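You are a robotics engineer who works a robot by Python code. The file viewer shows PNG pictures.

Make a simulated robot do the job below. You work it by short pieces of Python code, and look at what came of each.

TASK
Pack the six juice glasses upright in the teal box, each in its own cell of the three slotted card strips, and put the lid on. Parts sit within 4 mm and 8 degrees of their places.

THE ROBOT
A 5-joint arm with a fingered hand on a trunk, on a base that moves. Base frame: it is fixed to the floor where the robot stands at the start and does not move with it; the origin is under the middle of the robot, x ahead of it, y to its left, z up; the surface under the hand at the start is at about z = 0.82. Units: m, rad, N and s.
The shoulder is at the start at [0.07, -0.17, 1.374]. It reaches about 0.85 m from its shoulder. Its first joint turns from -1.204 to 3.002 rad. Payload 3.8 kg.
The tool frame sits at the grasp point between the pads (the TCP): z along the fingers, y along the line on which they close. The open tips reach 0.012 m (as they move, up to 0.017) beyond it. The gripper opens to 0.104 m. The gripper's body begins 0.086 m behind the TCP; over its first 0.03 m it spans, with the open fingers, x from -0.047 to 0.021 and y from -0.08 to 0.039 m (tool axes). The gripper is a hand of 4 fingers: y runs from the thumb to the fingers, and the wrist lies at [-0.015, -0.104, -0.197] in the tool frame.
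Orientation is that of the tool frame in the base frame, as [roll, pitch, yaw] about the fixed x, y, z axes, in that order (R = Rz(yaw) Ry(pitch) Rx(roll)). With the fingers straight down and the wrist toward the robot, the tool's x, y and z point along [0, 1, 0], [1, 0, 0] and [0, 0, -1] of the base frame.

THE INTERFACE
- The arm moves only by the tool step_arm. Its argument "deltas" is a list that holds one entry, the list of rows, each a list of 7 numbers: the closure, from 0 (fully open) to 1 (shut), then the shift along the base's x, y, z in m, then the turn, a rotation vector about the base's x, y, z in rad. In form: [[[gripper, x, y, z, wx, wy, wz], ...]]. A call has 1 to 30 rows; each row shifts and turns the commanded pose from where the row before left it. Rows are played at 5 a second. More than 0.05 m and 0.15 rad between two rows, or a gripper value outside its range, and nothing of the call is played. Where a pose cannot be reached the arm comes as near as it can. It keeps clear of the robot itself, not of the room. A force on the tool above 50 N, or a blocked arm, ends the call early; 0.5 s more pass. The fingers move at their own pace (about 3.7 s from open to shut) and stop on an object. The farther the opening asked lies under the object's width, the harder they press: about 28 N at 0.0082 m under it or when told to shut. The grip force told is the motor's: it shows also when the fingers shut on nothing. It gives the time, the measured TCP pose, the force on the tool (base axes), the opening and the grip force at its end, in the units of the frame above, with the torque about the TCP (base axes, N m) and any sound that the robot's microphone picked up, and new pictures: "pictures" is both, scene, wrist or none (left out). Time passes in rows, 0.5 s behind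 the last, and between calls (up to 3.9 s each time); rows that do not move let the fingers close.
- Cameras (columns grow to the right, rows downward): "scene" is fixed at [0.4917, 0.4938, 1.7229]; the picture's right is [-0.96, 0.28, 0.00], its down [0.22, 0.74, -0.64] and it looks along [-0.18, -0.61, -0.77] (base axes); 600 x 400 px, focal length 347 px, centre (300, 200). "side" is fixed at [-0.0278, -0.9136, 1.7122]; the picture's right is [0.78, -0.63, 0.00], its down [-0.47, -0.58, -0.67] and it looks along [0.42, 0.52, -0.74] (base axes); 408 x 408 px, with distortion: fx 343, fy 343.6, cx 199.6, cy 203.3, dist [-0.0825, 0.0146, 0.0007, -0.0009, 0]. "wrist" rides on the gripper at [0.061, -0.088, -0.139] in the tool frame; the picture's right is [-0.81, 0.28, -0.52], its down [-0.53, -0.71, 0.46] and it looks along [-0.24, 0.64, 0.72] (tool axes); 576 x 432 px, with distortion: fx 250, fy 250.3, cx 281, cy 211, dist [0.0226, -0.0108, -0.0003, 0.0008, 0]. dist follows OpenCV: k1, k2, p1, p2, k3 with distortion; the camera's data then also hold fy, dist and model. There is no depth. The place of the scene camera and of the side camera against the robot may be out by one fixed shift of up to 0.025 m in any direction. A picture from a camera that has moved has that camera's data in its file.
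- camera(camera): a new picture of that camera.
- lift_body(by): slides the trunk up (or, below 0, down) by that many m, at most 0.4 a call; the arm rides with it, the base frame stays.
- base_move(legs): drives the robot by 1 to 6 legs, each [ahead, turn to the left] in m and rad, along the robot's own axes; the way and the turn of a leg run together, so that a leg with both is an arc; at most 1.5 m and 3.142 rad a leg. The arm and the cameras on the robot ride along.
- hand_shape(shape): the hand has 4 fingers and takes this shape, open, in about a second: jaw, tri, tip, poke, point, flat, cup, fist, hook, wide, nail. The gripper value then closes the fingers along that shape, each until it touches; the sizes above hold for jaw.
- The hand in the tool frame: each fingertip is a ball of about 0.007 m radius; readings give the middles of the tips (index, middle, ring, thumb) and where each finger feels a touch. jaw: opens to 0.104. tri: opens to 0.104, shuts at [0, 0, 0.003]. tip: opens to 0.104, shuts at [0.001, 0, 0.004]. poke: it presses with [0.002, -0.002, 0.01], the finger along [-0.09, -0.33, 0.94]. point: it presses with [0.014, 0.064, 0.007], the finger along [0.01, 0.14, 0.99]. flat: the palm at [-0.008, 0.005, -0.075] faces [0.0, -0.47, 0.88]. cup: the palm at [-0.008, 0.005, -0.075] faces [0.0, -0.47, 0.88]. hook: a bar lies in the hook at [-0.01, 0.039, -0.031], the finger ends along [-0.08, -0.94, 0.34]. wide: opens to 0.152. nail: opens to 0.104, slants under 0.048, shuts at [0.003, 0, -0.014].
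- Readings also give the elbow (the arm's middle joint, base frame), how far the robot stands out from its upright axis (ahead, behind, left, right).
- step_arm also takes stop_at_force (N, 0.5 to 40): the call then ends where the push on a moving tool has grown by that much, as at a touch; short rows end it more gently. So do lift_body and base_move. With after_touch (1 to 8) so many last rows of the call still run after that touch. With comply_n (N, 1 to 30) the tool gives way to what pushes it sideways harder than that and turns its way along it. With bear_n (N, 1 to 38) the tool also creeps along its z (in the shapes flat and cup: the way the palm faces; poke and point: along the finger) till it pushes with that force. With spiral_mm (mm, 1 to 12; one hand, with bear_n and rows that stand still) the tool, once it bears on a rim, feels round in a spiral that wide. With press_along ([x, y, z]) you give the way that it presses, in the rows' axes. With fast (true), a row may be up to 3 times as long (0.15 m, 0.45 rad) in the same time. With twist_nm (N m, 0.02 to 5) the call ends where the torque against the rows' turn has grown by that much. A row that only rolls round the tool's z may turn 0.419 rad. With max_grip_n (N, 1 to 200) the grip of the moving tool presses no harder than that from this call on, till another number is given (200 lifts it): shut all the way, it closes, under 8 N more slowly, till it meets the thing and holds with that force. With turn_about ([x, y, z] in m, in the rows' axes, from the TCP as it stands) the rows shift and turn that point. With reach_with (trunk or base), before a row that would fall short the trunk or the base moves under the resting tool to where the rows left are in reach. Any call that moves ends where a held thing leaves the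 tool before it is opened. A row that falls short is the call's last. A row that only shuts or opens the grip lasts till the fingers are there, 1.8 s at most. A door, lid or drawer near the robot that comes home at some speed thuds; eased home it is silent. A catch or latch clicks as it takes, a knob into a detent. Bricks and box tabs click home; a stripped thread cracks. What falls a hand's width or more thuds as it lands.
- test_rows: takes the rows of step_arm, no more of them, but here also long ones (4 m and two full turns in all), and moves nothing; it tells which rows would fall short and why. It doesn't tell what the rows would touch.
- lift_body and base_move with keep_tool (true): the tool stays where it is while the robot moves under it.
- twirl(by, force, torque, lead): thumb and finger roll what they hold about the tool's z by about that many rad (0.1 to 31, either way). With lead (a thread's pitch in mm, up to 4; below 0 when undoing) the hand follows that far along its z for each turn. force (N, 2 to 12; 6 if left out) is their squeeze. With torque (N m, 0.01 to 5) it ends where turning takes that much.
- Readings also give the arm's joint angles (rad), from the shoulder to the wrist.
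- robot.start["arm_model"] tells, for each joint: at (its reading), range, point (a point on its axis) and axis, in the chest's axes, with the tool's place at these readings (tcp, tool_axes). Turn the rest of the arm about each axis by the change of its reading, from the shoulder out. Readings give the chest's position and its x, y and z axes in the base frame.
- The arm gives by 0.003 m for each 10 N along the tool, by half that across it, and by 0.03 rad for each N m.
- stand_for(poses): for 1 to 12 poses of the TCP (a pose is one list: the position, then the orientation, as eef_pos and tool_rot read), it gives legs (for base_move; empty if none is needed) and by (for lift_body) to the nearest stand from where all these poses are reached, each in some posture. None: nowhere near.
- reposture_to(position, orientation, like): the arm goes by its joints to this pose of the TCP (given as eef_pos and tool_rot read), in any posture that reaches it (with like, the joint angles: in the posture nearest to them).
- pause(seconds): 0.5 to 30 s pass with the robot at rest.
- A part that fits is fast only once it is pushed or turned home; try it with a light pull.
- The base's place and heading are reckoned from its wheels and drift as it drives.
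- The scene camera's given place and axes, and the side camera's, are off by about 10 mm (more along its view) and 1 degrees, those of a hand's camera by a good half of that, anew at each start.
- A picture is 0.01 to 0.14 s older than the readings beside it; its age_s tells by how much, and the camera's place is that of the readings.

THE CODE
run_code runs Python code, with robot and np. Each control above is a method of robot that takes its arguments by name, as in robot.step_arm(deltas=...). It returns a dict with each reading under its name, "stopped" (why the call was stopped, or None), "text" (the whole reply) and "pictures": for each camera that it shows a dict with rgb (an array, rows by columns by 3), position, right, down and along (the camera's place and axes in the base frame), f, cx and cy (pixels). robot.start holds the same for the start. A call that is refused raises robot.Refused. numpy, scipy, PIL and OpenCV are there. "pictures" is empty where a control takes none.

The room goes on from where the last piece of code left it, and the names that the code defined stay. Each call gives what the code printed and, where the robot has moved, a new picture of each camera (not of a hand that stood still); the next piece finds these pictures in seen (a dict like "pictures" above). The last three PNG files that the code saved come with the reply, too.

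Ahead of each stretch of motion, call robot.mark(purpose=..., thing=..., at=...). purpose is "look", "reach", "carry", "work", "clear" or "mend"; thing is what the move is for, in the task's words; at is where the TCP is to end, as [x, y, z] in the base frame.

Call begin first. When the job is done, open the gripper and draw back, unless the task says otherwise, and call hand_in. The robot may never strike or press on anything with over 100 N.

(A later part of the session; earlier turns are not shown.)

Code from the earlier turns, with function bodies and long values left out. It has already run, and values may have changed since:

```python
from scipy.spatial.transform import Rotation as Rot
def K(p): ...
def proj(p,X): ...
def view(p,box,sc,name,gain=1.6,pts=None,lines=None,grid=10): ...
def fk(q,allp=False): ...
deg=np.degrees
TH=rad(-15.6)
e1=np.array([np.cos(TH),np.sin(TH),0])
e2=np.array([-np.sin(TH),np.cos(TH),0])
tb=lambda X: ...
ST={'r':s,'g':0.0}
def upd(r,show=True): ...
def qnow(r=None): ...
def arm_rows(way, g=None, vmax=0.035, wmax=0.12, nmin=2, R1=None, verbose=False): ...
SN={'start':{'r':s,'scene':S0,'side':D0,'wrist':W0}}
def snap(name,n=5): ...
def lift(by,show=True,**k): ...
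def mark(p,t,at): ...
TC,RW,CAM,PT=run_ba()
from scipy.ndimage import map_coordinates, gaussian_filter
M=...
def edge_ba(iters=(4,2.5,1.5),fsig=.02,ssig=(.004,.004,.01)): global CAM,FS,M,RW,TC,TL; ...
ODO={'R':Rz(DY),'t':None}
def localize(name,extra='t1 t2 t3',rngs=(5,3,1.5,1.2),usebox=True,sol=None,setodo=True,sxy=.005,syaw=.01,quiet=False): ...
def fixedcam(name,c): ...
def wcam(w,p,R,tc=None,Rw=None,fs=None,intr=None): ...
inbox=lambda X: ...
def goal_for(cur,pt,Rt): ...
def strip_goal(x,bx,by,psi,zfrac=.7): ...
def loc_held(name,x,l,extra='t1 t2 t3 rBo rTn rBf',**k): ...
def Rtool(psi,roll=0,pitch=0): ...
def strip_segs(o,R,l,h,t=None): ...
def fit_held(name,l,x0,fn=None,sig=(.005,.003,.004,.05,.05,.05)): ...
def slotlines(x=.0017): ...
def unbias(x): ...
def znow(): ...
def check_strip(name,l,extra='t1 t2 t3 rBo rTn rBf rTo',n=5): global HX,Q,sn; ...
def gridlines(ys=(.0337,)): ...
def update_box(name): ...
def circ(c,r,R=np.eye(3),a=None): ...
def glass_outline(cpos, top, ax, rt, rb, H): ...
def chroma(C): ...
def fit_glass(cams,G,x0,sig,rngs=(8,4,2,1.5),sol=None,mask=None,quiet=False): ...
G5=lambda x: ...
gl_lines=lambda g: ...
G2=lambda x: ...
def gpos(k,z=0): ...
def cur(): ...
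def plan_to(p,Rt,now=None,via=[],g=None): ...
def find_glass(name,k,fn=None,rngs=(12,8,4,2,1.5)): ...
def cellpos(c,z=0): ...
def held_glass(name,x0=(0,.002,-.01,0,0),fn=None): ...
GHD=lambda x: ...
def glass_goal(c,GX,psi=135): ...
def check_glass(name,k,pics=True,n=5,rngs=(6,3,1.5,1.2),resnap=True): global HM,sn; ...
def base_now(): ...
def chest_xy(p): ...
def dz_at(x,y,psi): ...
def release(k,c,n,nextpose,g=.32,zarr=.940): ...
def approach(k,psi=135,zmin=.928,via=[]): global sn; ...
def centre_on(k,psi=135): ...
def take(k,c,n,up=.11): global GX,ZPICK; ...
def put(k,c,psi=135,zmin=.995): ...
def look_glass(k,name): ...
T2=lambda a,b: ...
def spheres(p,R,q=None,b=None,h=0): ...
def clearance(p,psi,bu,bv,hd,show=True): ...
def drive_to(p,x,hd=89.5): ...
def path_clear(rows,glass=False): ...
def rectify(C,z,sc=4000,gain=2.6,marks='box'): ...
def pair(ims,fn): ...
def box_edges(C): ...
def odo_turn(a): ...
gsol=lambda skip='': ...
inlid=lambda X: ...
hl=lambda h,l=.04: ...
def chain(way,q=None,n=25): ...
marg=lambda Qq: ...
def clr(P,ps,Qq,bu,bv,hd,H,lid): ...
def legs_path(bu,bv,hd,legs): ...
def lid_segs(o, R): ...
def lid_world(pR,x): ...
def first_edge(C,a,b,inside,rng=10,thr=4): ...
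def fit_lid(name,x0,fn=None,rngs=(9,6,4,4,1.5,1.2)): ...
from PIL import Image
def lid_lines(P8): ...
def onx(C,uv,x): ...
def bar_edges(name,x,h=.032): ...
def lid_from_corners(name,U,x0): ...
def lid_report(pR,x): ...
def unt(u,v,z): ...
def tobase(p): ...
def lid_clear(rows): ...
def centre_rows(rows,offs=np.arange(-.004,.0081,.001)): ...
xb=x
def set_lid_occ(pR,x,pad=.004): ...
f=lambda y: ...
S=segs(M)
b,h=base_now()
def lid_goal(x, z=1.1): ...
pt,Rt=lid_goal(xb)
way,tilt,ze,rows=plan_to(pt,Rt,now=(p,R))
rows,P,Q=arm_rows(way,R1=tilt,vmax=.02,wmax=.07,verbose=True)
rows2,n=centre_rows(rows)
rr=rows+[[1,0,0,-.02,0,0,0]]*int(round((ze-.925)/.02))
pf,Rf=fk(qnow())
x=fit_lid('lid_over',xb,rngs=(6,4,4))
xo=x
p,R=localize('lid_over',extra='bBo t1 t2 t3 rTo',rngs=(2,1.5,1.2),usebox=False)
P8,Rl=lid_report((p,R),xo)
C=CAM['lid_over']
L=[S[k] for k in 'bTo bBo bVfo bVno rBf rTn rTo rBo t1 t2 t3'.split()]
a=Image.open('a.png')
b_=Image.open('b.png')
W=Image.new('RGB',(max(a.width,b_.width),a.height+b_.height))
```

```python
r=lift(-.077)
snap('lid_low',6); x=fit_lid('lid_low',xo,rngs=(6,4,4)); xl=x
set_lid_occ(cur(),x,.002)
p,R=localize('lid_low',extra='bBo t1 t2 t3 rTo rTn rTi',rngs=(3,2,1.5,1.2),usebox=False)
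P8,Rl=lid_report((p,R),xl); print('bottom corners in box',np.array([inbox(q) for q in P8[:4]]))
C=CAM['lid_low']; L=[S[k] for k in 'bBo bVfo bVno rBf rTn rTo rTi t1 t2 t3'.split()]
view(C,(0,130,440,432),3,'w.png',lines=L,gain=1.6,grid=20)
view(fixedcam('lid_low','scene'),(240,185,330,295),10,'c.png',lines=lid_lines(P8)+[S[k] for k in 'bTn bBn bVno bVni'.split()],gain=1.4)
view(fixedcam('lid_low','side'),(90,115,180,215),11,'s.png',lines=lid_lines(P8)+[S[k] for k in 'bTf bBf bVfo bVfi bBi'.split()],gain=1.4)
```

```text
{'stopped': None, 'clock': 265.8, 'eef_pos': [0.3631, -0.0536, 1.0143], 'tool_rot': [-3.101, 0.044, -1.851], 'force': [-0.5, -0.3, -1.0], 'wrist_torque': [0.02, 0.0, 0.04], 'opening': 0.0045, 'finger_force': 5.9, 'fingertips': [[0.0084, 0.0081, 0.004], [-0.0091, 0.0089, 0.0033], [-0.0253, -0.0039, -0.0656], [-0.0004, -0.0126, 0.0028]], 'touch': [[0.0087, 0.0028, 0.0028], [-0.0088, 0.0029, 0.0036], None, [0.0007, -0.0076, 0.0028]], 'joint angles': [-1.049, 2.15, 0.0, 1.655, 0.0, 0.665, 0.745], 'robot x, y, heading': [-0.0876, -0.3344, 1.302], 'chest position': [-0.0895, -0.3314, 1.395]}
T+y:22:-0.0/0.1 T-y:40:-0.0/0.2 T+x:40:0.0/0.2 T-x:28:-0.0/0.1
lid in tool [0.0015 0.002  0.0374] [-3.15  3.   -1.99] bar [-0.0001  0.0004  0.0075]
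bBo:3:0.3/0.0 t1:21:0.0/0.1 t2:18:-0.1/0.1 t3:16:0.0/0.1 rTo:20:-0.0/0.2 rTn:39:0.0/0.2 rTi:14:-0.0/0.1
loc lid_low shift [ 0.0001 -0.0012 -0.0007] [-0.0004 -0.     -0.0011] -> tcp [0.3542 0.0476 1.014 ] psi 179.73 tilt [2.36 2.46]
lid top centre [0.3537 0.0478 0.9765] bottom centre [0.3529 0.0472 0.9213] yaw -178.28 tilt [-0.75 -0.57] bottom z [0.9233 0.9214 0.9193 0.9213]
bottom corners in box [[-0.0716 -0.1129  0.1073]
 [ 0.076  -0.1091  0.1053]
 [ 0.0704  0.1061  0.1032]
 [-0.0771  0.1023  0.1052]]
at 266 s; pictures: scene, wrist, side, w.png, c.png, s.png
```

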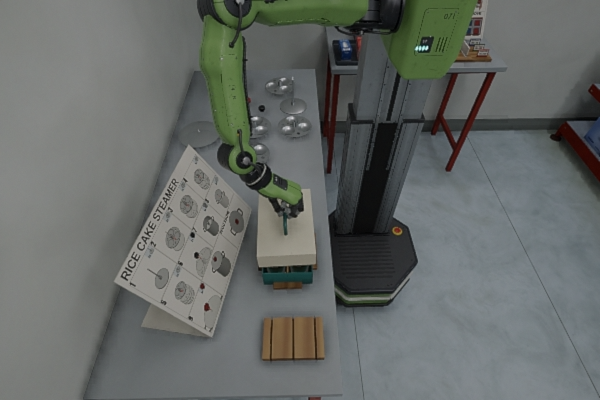

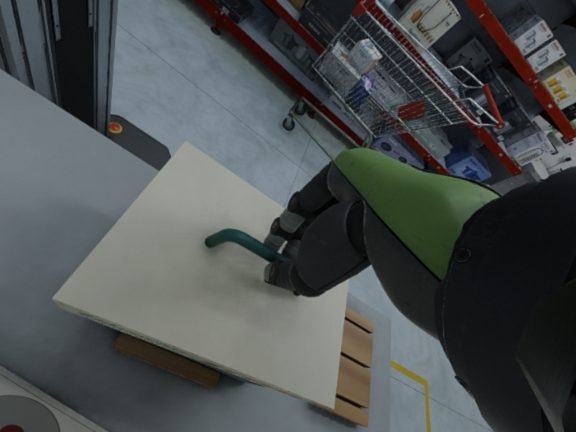

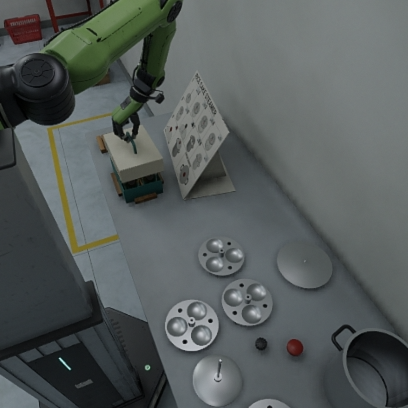

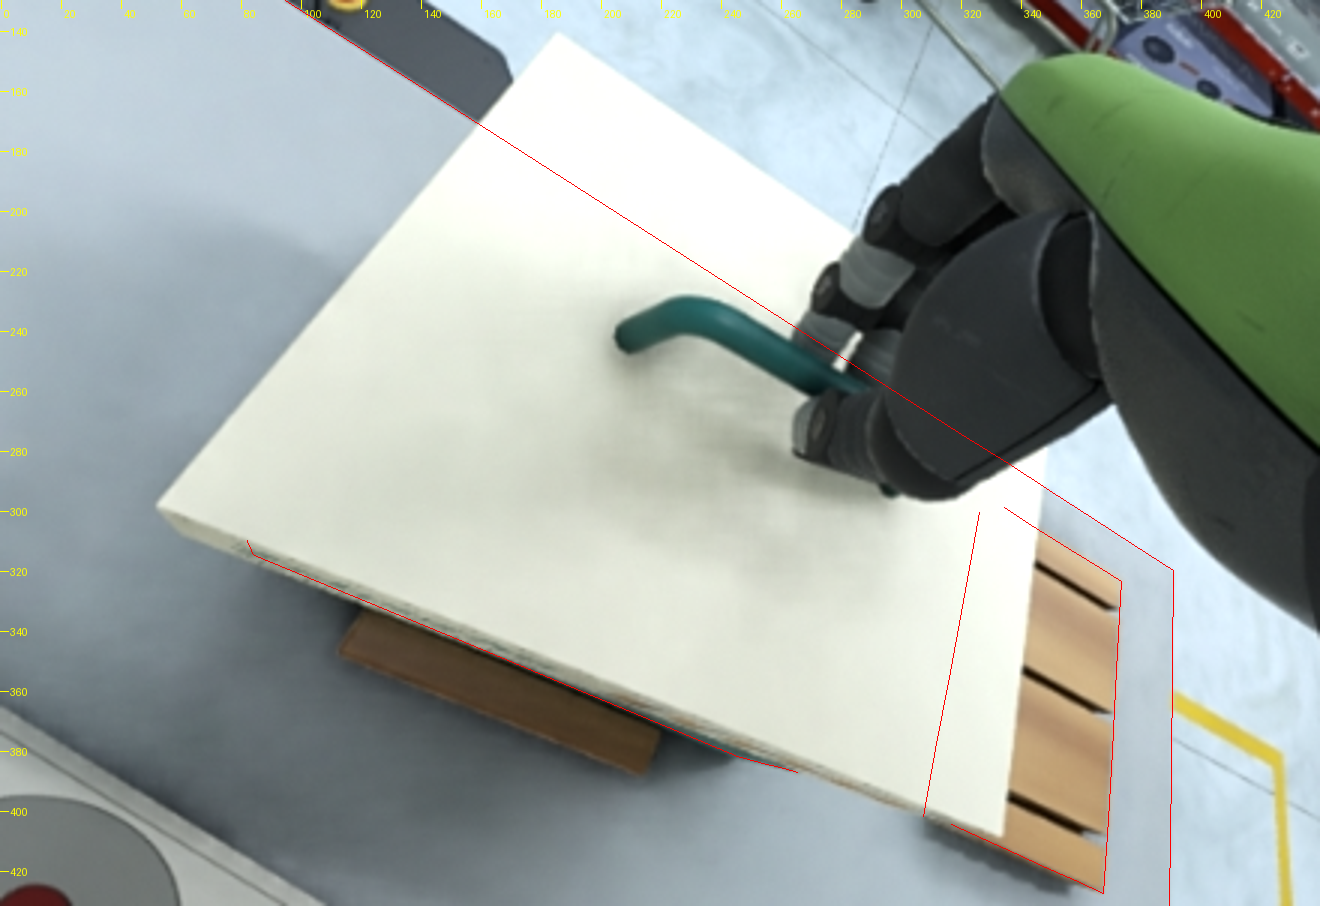

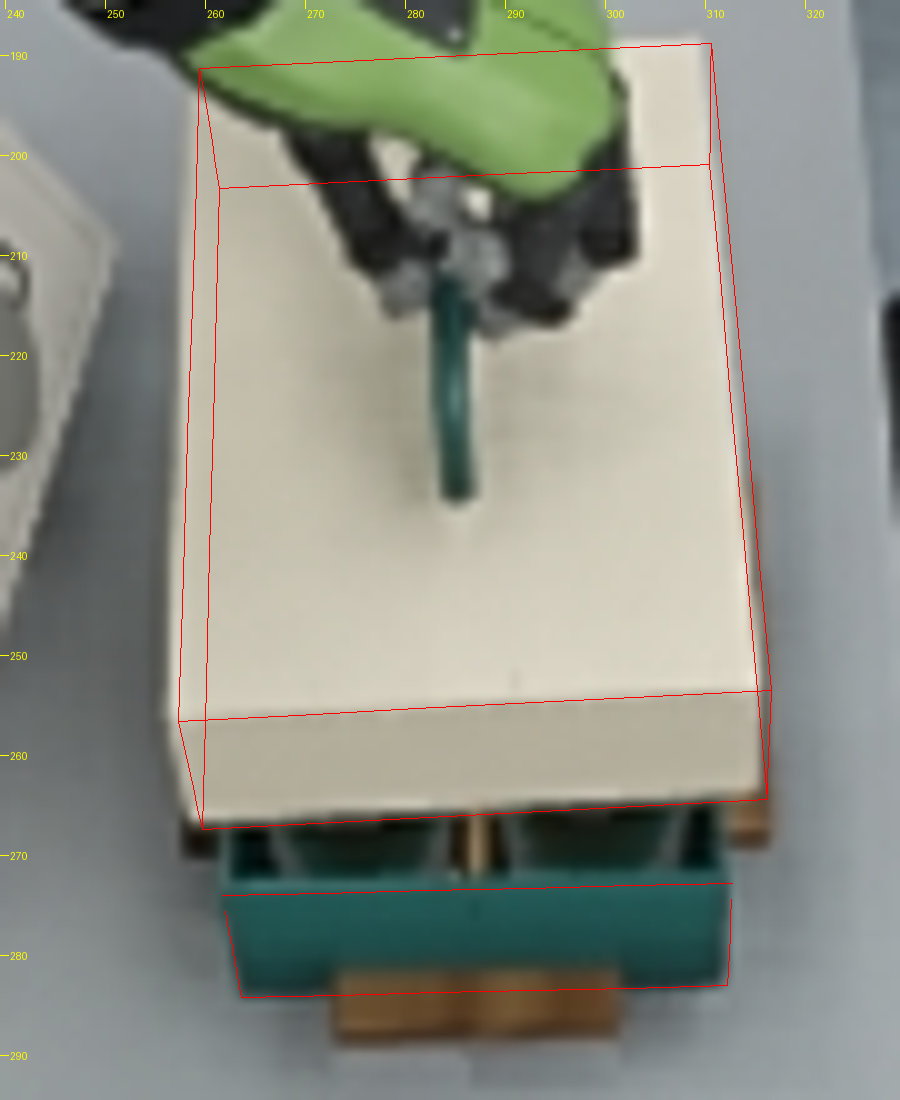

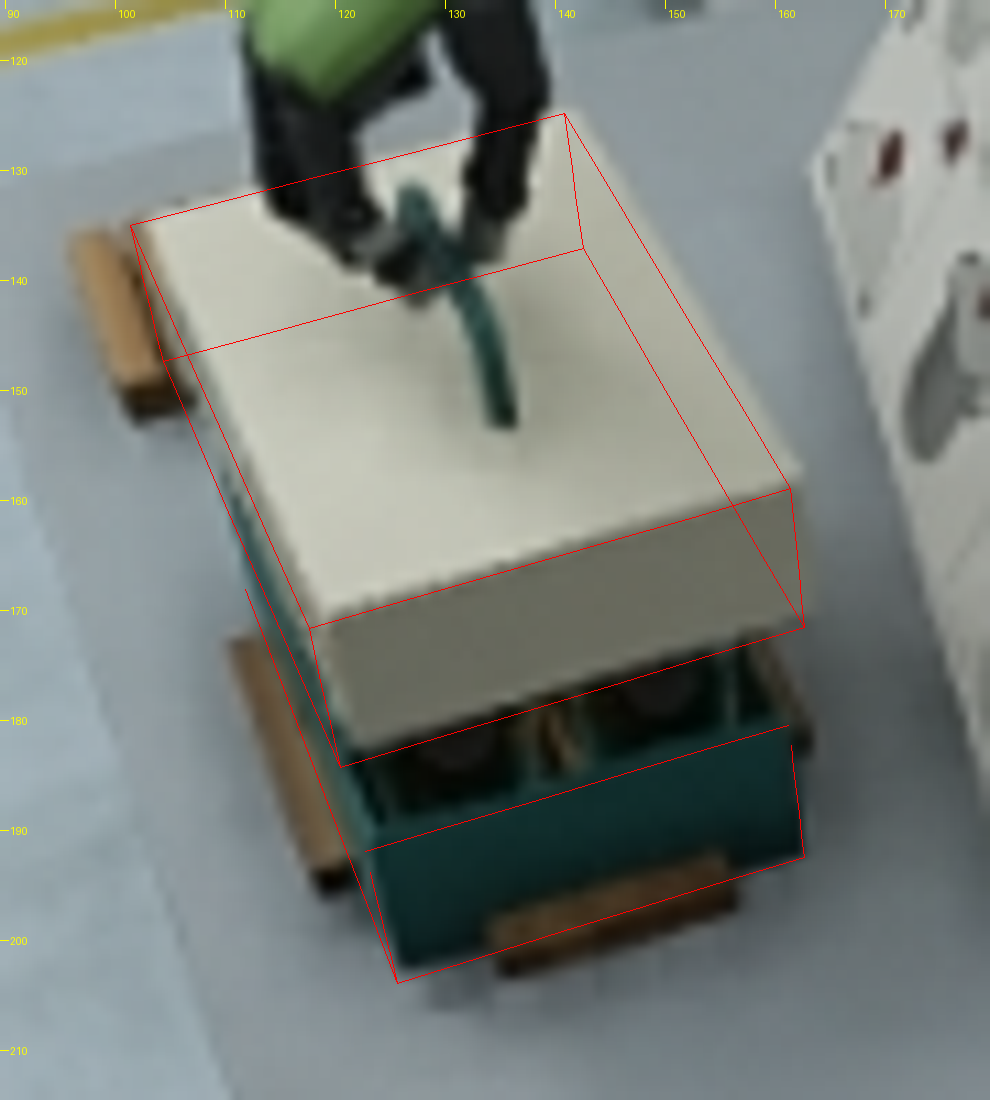

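```python
def lin(C):
    if 'lin' not in C: C['lin']=(C['f32']/255)**2.2
    return C['lin']
def edge_off(C,a,b,d,t0=.15,t1=.85,rng=.009):
    # offset (m) along d of the strongest edge near segment a-b, in linear light
    o=np.arange(-rng,rng,.0002); X=np.linspace(a+(b-a)*t0,a+(b-a)*t1,25); im=lin(C)
    U=proj(C,(X[:,None]+o[None,:,None]*d).reshape(-1,3)); pr=np.stack([map_coordinates(im[...,c],[U[:,1],U[:,0]],order=3).reshape(25,-1).mean(0) for c in range(3)])
    from scipy.ndimage import gaussian_filter1d
    g=np.linalg.norm(gaussian_filter1d(pr,5,axis=1,order=1),axis=0); return round(o[np.argmax(g)]*1e3,1)
def compare(name,P8):
    Cc=fixedcam(name,'scene'); Cs=fixedcam(name,'side'); ez=np.array([0,0,1.])
    # P8: 0 (in,far) 1 (out,far) 2 (out,near) 3 (in,near)
    print('scene e1: lid Vno',edge_off(Cc,P8[6],P8[2],e1,.1,.7),'Vni',edge_off(Cc,P8[7],P8[3],e1),'To',edge_off(Cc,P8[5],P8[6],e1,.1,.5),edge_off(Cc,P8[5],P8[6],e1,.5,.95),'Ti',edge_off(Cc,P8[4],P8[7],e1,.05,.5),edge_off(Cc,P8[4],P8[7],e1,.5,.95),'| box Vno',edge_off(Cc,*S['bVno'],e1),'Vni',edge_off(Cc,*S['bVni'],e1))
    print('scene e2: lid Tn',edge_off(Cc,P8[6],P8[7],e2),'Bn',edge_off(Cc,P8[2],P8[3],e2),'Tf',edge_off(Cc,P8[4],P8[5],e2,.03,.15),'| box Bn',edge_off(Cc,*S['bBn'],e2,.03,.15),edge_off(Cc,*S['bBn'],e2,.85,.97),'In',edge_off(Cc,*S['bIn'],e2))
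    print('side e1: lid Vfo',edge_off(Cs,P8[5],P8[1],e1),'Vfi',edge_off(Cs,P8[4],P8[0],e1),'To',edge_off(Cs,P8[5],P8[6],e1,.05,.5),edge_off(Cs,P8[5],P8[6],e1,.5,.95),'Ti',edge_off(Cs,P8[4],P8[7],e1,.05,.5),edge_off(Cs,P8[4],P8[7],e1,.5,.95),'| box Vfo',edge_off(Cs,*S['bVfo'],e1),'Vfi',edge_off(Cs,*S['bVfi'],e1),'Bi',edge_off(Cs,*S['bBi'],e1,.02,.13))
    print('side e2: lid Tf',edge_off(Cs,P8[4],P8[5],e2),'Bf',edge_off(Cs,P8[0],P8[1],e2),'Tn',edge_off(Cs,P8[7],P8[6],e2,.03,.22),'| box Bf',edge_off(Cs,*S['bBf'],e2,.03,.18),edge_off(Cs,*S['bBf'],e2,.87,.98),'If',edge_off(Cs,*S['bIf'],e2,rng=.012))
compare('lid_low',P8); compare('lid_over',lid_world(TL['lid_over'],xo)[0])
Cc=fixedcam('lid_box','scene'); Cs=fixedcam('lid_up2','side')
print('open box scene',[(k,edge_off(Cc,*S[k],d,*t)) for k,d,t in (('bTo',e1,(.02,.25)),('bTi',e1,(.02,.25)),('bTf',e2,(.1,.9)))])
print('open box side',[(k,edge_off(Cs,*S[k],d,*t)) for k,d,t in (('bTo',e1,(.65,.98)),('bTn',e2,(.1,.9)),('bVni',e1,(.1,.9)))])
```

```text
scene e1: lid Vno 2.8 Vni 2.6 To 3.2 2.8 Ti 2.6 2.6 | box Vno 0.8 Vni 0.2
scene e2: lid Tn -1.0 Bn -2.2 Tf -2.2 | box Bn 1.0 0.8 In -1.0
side e1: lid Vfo 4.8 Vfi 0.6 To 5.4 4.8 Ti 4.8 4.4 | box Vfo 1.2 Vfi 0.6 Bi 1.8
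side e2: lid Tf 4.2 Bf 6.0 Tn 1.6 | box Bf 1.4 0.2 If 3.2
scene e1: lid Vno 3.0 Vni 4.2 To 3.4 3.6 Ti 3.0 3.2 | box Vno 0.8 Vni 0.2
scene e2: lid Tn -2.4 Bn -3.8 Tf -4.0 | box Bn 1.0 0.8 In -1.0
side e1: lid Vfo 4.8 Vfi 1.4 To 6.2 5.8 Ti 5.4 5.4 | box Vfo 1.2 Vfi 0.6 Bi 1.8
side e2: lid Tf 4.4 Bf 6.0 Tn 2.4 | box Bf 1.4 0.2 If 3.6
open box scene [('bTo', np.float64(-0.4)), ('bTi', np.float64(1.0)), ('bTf', np.float64(-0.2))]
open box side [('bTo', np.float64(1.2)), ('bTn', np.float64(3.2)), ('bVni', np.float64(1.2))]
at 266 s; pictures: none, as the robot has not moved
```

```python
OFF=.0025*e1-.0009*e2
pt,Rt=lid_goal(xl); way,tilt,ze,rows=plan_to(pt-OFF,Rt,now=TL['lid_low']); print(way,deg(tilt),ze)
rows,P,Q=arm_rows(way,R1=tilt,nmin=4); rows2,n=centre_rows(rows,np.arange(-.005,.0051,.001)); print(np.array(rows).sum(0))
assert ze>.995 and robot.test_rows(deltas=[rows])['text'].startswith('every')
r=upd(robot.step_arm(deltas=[rows]),True)
def check(name,x0):
    snap(name,5); x=fit_lid(name,x0,rngs=(6,4,4)); set_lid_occ(cur(),x,.002)
    p,R=localize(name,extra='t1 t2 t3 rTo rTn rTi',rngs=(3,2,1.5,1.2),usebox=False)
    P8,Rl=lid_report((p,R),x); print('bottom corners in box (corrected)\n',np.array([inbox(q+OFF) for q in P8[:4]]),inbox(P8[:4].mean(0)+OFF)); compare(name,P8)
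    view(fixedcam(name,'scene'),(240,185,330,295),10,'c.png',gain=1.4); view(fixedcam(name,'side'),(90,115,180,215),11,'s.png',gain=1.4)
    return x
xl2=check('lid_low2',xl)
```

```text
rows 2 end [ 0.3887 -0.3583 -0.3798] [-1.0385  2.1504  1.6781  0.6217  0.7661] z range 1.0148 1.0152 1.0152
[(np.float64(0.38871759350452956), np.float64(-0.358320192870626), np.float64(87.73470377035054))] [ 2.9784 -2.9759 -0.    ] 1.0142117257665904
ok offsets [-0.004 -0.003 -0.002 -0.001  0.     0.001  0.002  0.003  0.004]
[ 4.     -0.0021  0.0041  0.0005  0.0058 -0.0155 -0.0256]
{'stopped': None, 'clock': 266.8, 'eef_pos': [0.3603, -0.0504, 1.0146], 'tool_rot': [-3.091, 0.058, -1.873], 'force': [0.1, 0.4, -0.4], 'wrist_torque': [-0.01, 0.01, 0.01], 'opening': 0.0038, 'finger_force': 5.6, 'fingertips': [[0.0084, 0.0081, 0.004], [-0.0091, 0.0089, 0.0033], [-0.0253, -0.0039, -0.0656], [-0.0004, -0.0126, 0.0028]], 'touch': [[0.0076, 0.0032, 0.0028], [-0.0097, 0.0038, 0.0038], None, [0.0002, -0.0073, 0.0034]], 'joint angles': [-1.038, 2.147, 0.0, 1.679, 0.0, 0.62, 0.759], "joints allow a turn about the tool's z of": [0.0, -0.175], 'robot x, y, heading': [-0.0876, -0.3344, 1.302], 'chest position': [-0.0892, -0.3313, 1.3949]}
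T+y:22:-0.0/0.1 T-y:38:0.0/0.2 T+x:39:-0.0/0.2 T-x:28:0.0/0.1
lid in tool [0.0016 0.0022 0.0375] [-3.56  3.09 -1.96] bar [-0.0001  0.0004  0.0076]
t1:18:0.0/0.1 t2:21:-0.1/0.1 t3:17:-0.0/0.1 rTo:14:0.0/0.2 rTn:38:0.1/0.2 rTi:12:-0.0/0.0
loc lid_low2 shift [ 0.0014  0.0005 -0.0005] [-0.0007 -0.      0.0008] -> tcp [0.3517 0.0503 1.0136] psi 178.44 tilt [2.99 3.18]
lid top centre [0.3513 0.0509 0.976 ] bottom centre [0.3508 0.051  0.9208] yaw -179.58 tilt [-0.59  0.13] bottom z [0.9214 0.9198 0.9203 0.9219]
bottom corners in box (corrected)
 [[-0.0737 -0.1084  0.1053]
 [ 0.0739 -0.108   0.1038]
 [ 0.0733  0.1073  0.1043]
 [-0.0743  0.1069  0.1058]] [-0.0002 -0.0006  0.1048]
scene e1: lid Vno 2.2 Vni 2.6 To 2.6 2.4 Ti 2.0 2.2 | box Vno 0.8 Vni 0.2
scene e2: lid Tn -1.4 Bn -2.8 Tf -2.0 | box Bn 1.0 0.8 In -1.0
side e1: lid Vfo 3.4 Vfi 1.4 To 4.8 4.2 Ti 4.2 4.0 | box Vfo 1.2 Vfi 0.6 Bi 1.8
side e2: lid Tf 3.6 Bf 5.4 Tn 1.4 | box Bf 1.4 0.2 If 3.2
at 267 s; pictures: scene, wrist, side, c.png, s.png
```

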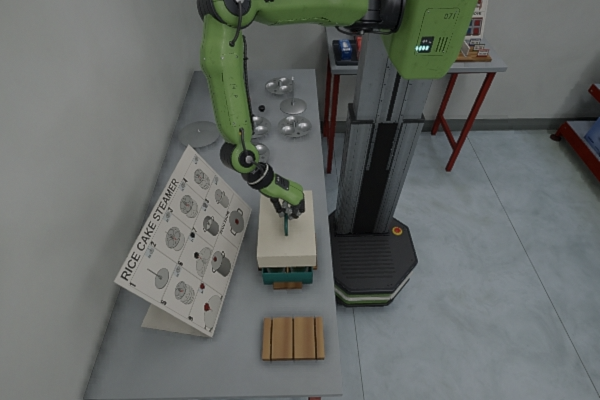

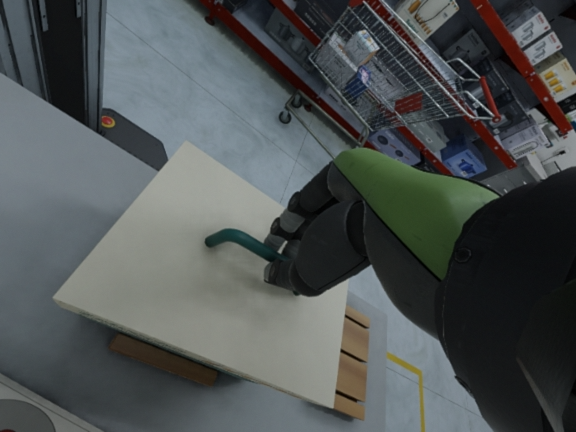

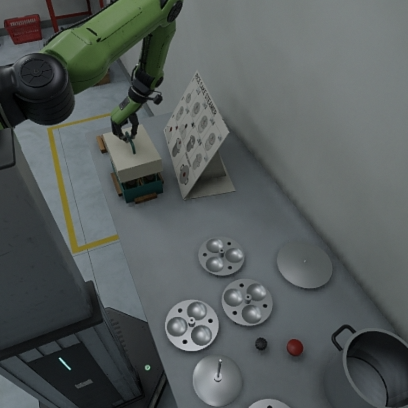

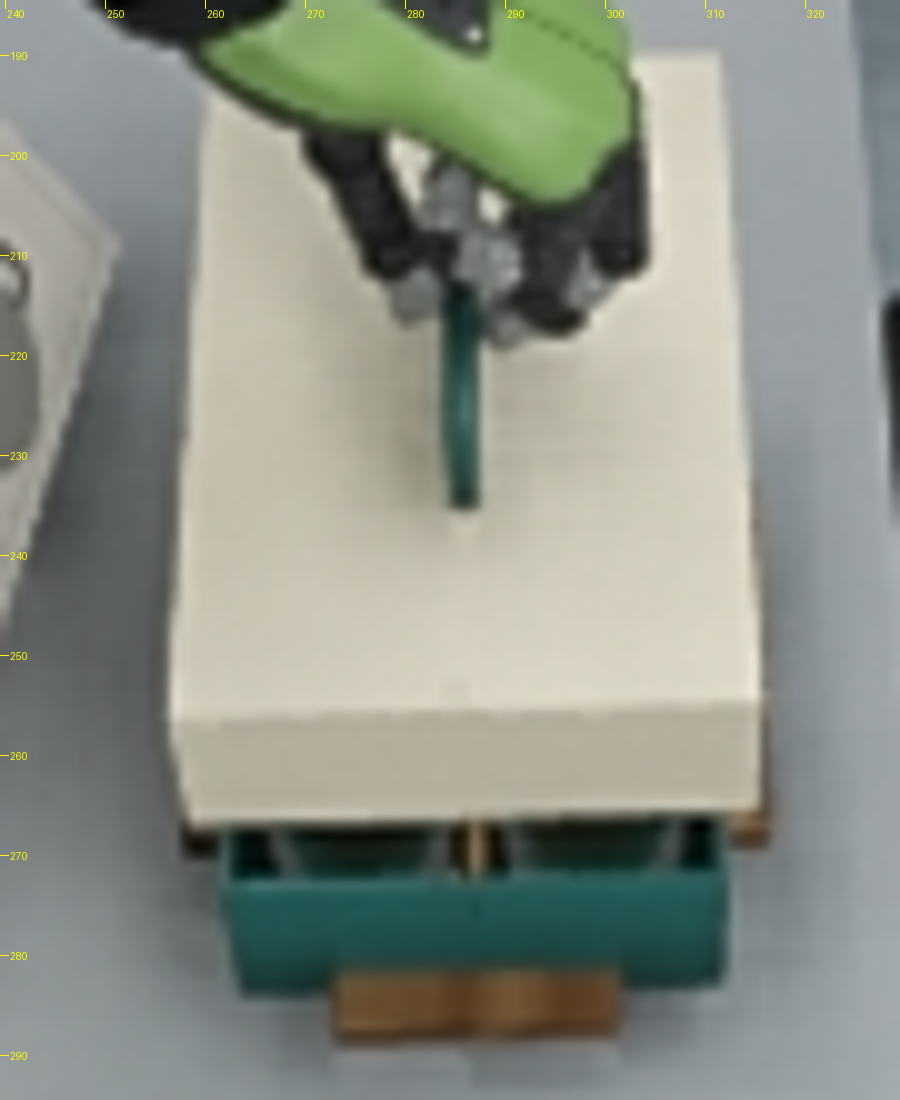

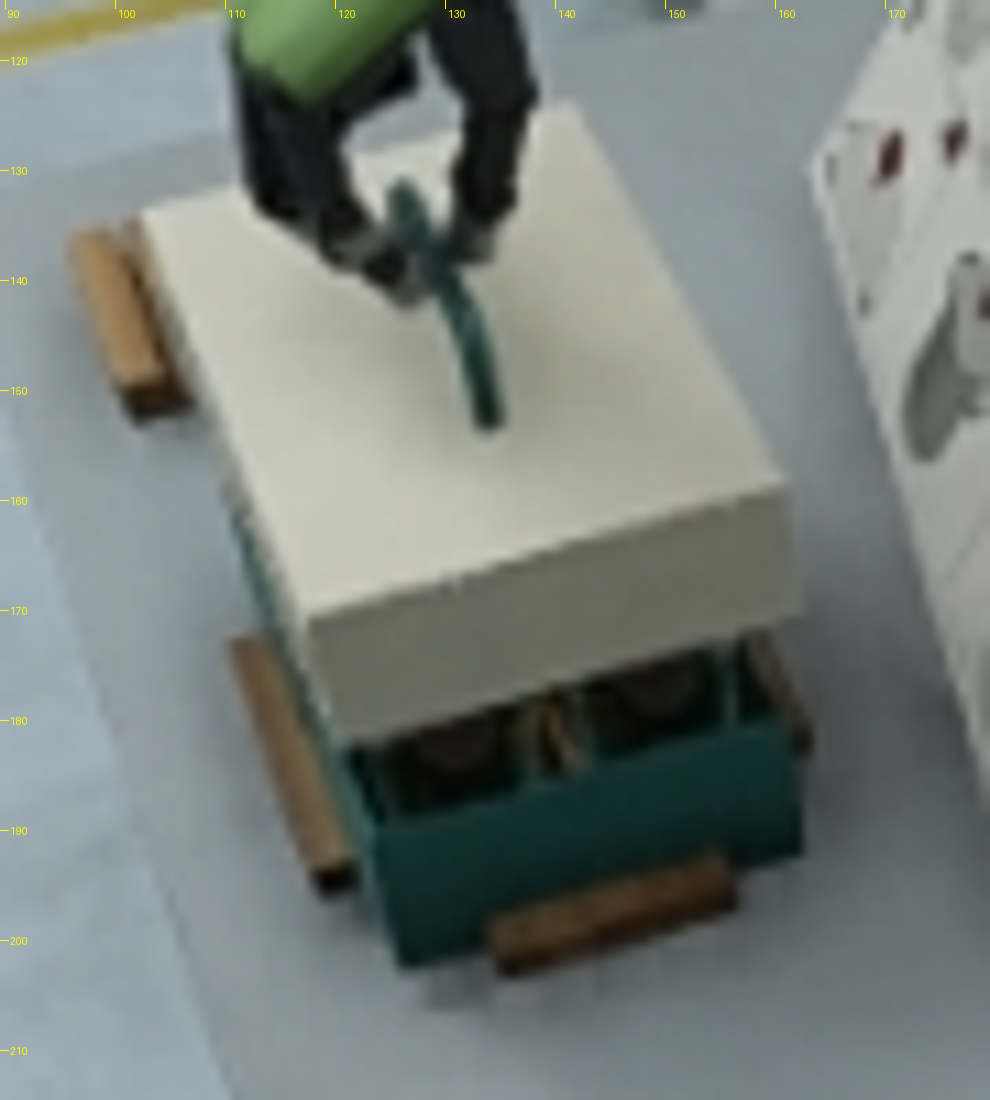

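```python
r=lift(-.053,stop_at_force=4)
xl3=check('lid_on1',xl2)
```

```text
{'stopped': None, 'clock': 270.5, 'eef_pos': [0.3597, -0.052, 0.9618], 'tool_rot': [-3.085, 0.057, -1.882], 'force': [0.9, -0.5, -0.6], 'wrist_torque': [0.02, -0.01, -0.01], 'opening': 0.0033, 'finger_force': 5.7, 'fingertips': [[0.0084, 0.0081, 0.004], [-0.0091, 0.0089, 0.0033], [-0.0253, -0.0039, -0.0656], [-0.0003, -0.0131, 0.0026]], 'touch': [[0.008, 0.0031, 0.0031], [-0.0089, 0.0034, 0.0031], None, [0.0004, -0.0068, 0.0032]], 'joint angles': [-1.038, 2.145, 0.0, 1.682, 0.0, 0.609, 0.764], 'robot x, y, heading': [-0.0876, -0.3344, 1.302], 'chest position': [-0.0891, -0.3323, 1.3433]}
T+y:22:0.0/0.1 T-y:39:0.0/0.2 T+x:40:-0.1/0.2 T-x:28:0.0/0.1
lid in tool [0.0019 0.0027 0.0375] [-4.2  3.3 -1.7] bar [0.0002 0.0006 0.0077]
t1:5:-0.1/0.2 t2:17:-0.0/0.2 t3:17:0.0/0.1 rTo:28:0.0/0.2 rTn:38:0.0/0.1 rTi:21:-0.1/0.0
loc lid_on1 shift [-0.      0.0011 -0.0002] [-0.0002  0.0001 -0.0001] -> tcp [0.3523 0.0506 0.9618] psi 178.03 tilt [3.31 3.14]
lid top centre [0.3517 0.0508 0.9241] bottom centre [0.3508 0.0507 0.8689] yaw 179.75 tilt [-0.95 -0.08] bottom z [0.8703 0.8679 0.8676 0.87  ]
bottom corners in box (corrected)
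 [[-0.0749 -0.1078  0.0542]
 [ 0.0726 -0.1091  0.0518]
 [ 0.0745  0.1062  0.0515]
 [-0.0731  0.1075  0.0539]] [-0.0002 -0.0008  0.0529]
scene e1: lid Vno 1.4 Vni 2.0 To 1.8 1.6 Ti 1.2 1.2 | box Vno 1.0 Vni 0.2
scene e2: lid Tn -0.8 Bn -2.4 Tf -2.2 | box Bn 1.2 0.6 In 5.6
side e1: lid Vfo 2.8 Vfi -0.8 To 3.4 2.8 Ti 3.2 2.6 | box Vfo 1.2 Vfi 0.2 Bi 1.6
side e2: lid Tf 3.0 Bf 4.8 Tn 1.0 | box Bf 1.4 0.0 If -10.2
at 271 s; pictures: scene, wrist, side, c.png, s.png
```

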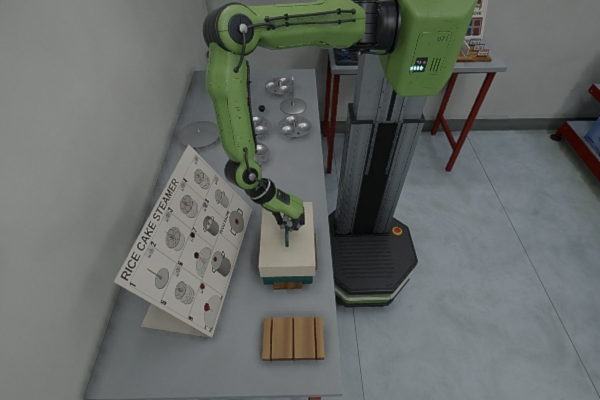

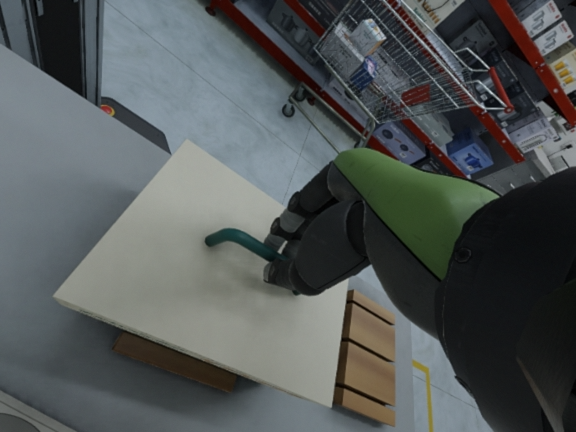

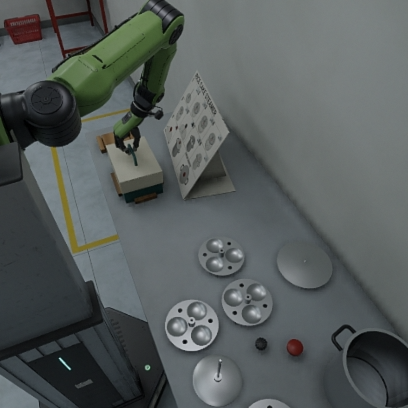

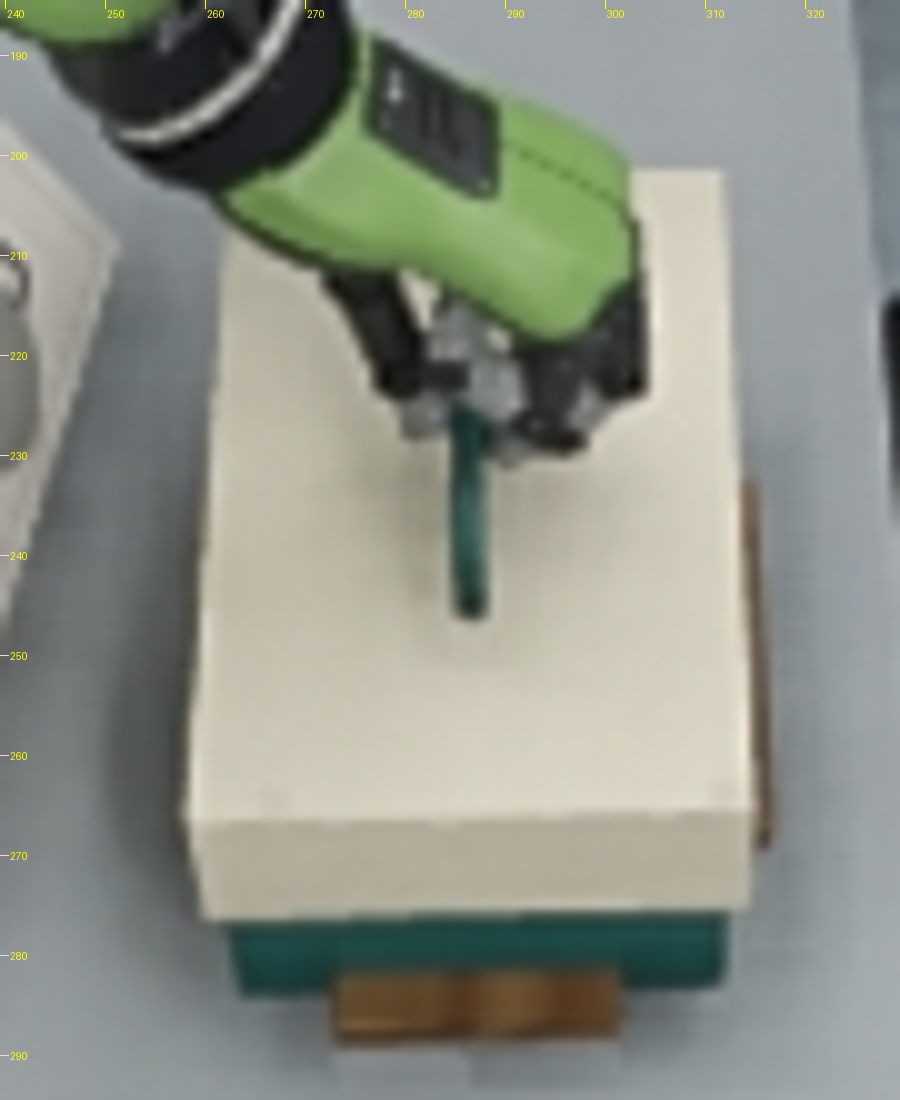

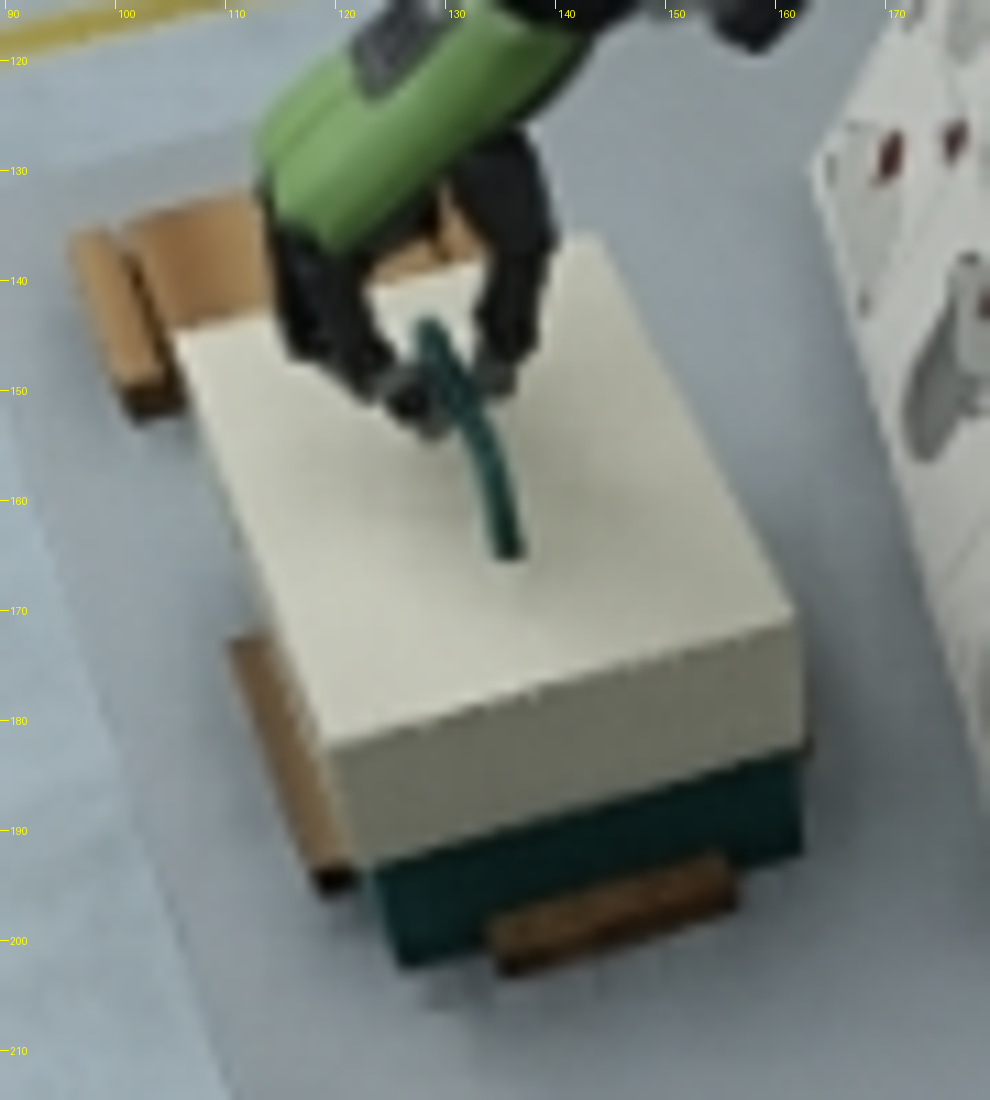

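```python
mark('work','lid',np.array(ST['r']['eef_pos'])+[0,0,-.012])
r=lift(-.015,stop_at_force=6); print(r['text'])
xl4=check('lid_on2',xl3)
```

```text
{'stopped': None, 'clock': 272.1, 'eef_pos': [0.3593, -0.0508, 0.9499], 'tool_rot': [-3.086, 0.059, -1.882], 'force': [0.7, -1.6, 4.1], 'wrist_torque': [0.01, -0.01, 0.03], 'opening': 0.0043, 'finger_force': 5.9, 'fingertips': [[0.0076, 0.0068, 0.004], [-0.0091, 0.0089, 0.0033], [-0.0253, -0.0039, -0.0656], [0.0003, -0.0128, 0.0027]], 'touch': [[0.0088, 0.0028, 0.0027], [-0.009, 0.0032, 0.0033], None, [-0.0006, -0.0071, 0.0011]], 'joint angles': [-1.035, 2.147, 0.0, 1.682, 0.0, 0.611, 0.766], 'robot x, y, heading': [-0.0876, -0.3344, 1.302], 'chest position': [-0.091, -0.3307, 1.3281]}
clock: 272.1
eef_pos: [0.3593, -0.0508, 0.9499]
tool_rot: [-3.086, 0.059, -1.882]
force: [0.7, -1.6, 4.1]
wrist_torque: [0.01, -0.01, 0.03]
opening: 0.0043
finger_force: 5.9
shape: tri
fingertips: [[0.0076, 0.0068, 0.004], [-0.0091, 0.0089, 0.0033], [-0.0253, -0.0039, -0.0656], [0.0003, -0.0128, 0.0027]]
touch: [[0.0088, 0.0028, 0.0027], [-0.009, 0.0032, 0.0033], -, [-0.0006, -0.0071, 0.0011]]
joint angles: [-1.035, 2.147, 0.0, 1.682, 0.0, 0.611, 0.766]
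elbow: [0.4127, -0.2163, 1.3949]
trunk travel left (down, up): [-0.78, 0.16]
robot x, y, heading: [-0.0876, -0.3344, 1.302]
stands out: [0.445, 0.272, 0.309, 0.531]
chest position: [-0.091, -0.3307, 1.3281]
chest axes: [[0.264, 0.9645, 0.0004], [-0.9645, 0.264, 0.0001], [0.0, -0.0004, 1.0]]
T+y:22:-0.0/0.1 T-y:39:0.0/0.1 T+x:40:-0.1/0.2 T-x:28:0.0/0.1
lid in tool [0.0021 0.0024 0.0358] [-3.31  2.96 -1.54] bar [0.0005 0.0007 0.0059]
t2:16:-0.1/0.1 t3:18:0.0/0.1 rTo:25:0.1/0.2 rTn:36:0.0/0.2 rTi:16:-0.0/0.1
loc lid_on2 shift [ 0.0009 -0.0011 -0.0005] [-0.0006 -0.     -0.0001] -> tcp [0.352  0.0502 0.9482] psi 178.0 tilt [3.29 3.2 ]
lid top centre [0.3516 0.0502 0.9123] bottom centre [0.3515 0.0505 0.857 ] yaw 179.55 tilt [-0.08  0.31] bottom z [0.8566 0.8564 0.8575 0.8577]
bottom corners in box (corrected)
 [[-0.0746 -0.1078  0.0405]
 [ 0.073  -0.1096  0.0403]
 [ 0.0756  0.1057  0.0415]
 [-0.072   0.1075  0.0417]] [ 0.0005 -0.001   0.041 ]
scene e1: lid Vno 1.6 Vni 1.4 To 1.6 1.6 Ti 1.4 1.2 | box Vno 1.2 Vni 0.0
scene e2: lid Tn 0.2 Bn -1.8 Tf -1.4 | box Bn 1.2 0.8 In 7.2
side e1: lid Vfo 2.0 Vfi 0.4 To 3.2 2.6 Ti 2.6 2.6 | box Vfo 0.8 Vfi 0.0 Bi 1.4
side e2: lid Tf 3.4 Bf 5.2 Tn 1.2 | box Bf 1.4 0.0 If -10.4
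at 272 s; pictures: scene, wrist, side, c.png, s.png
```

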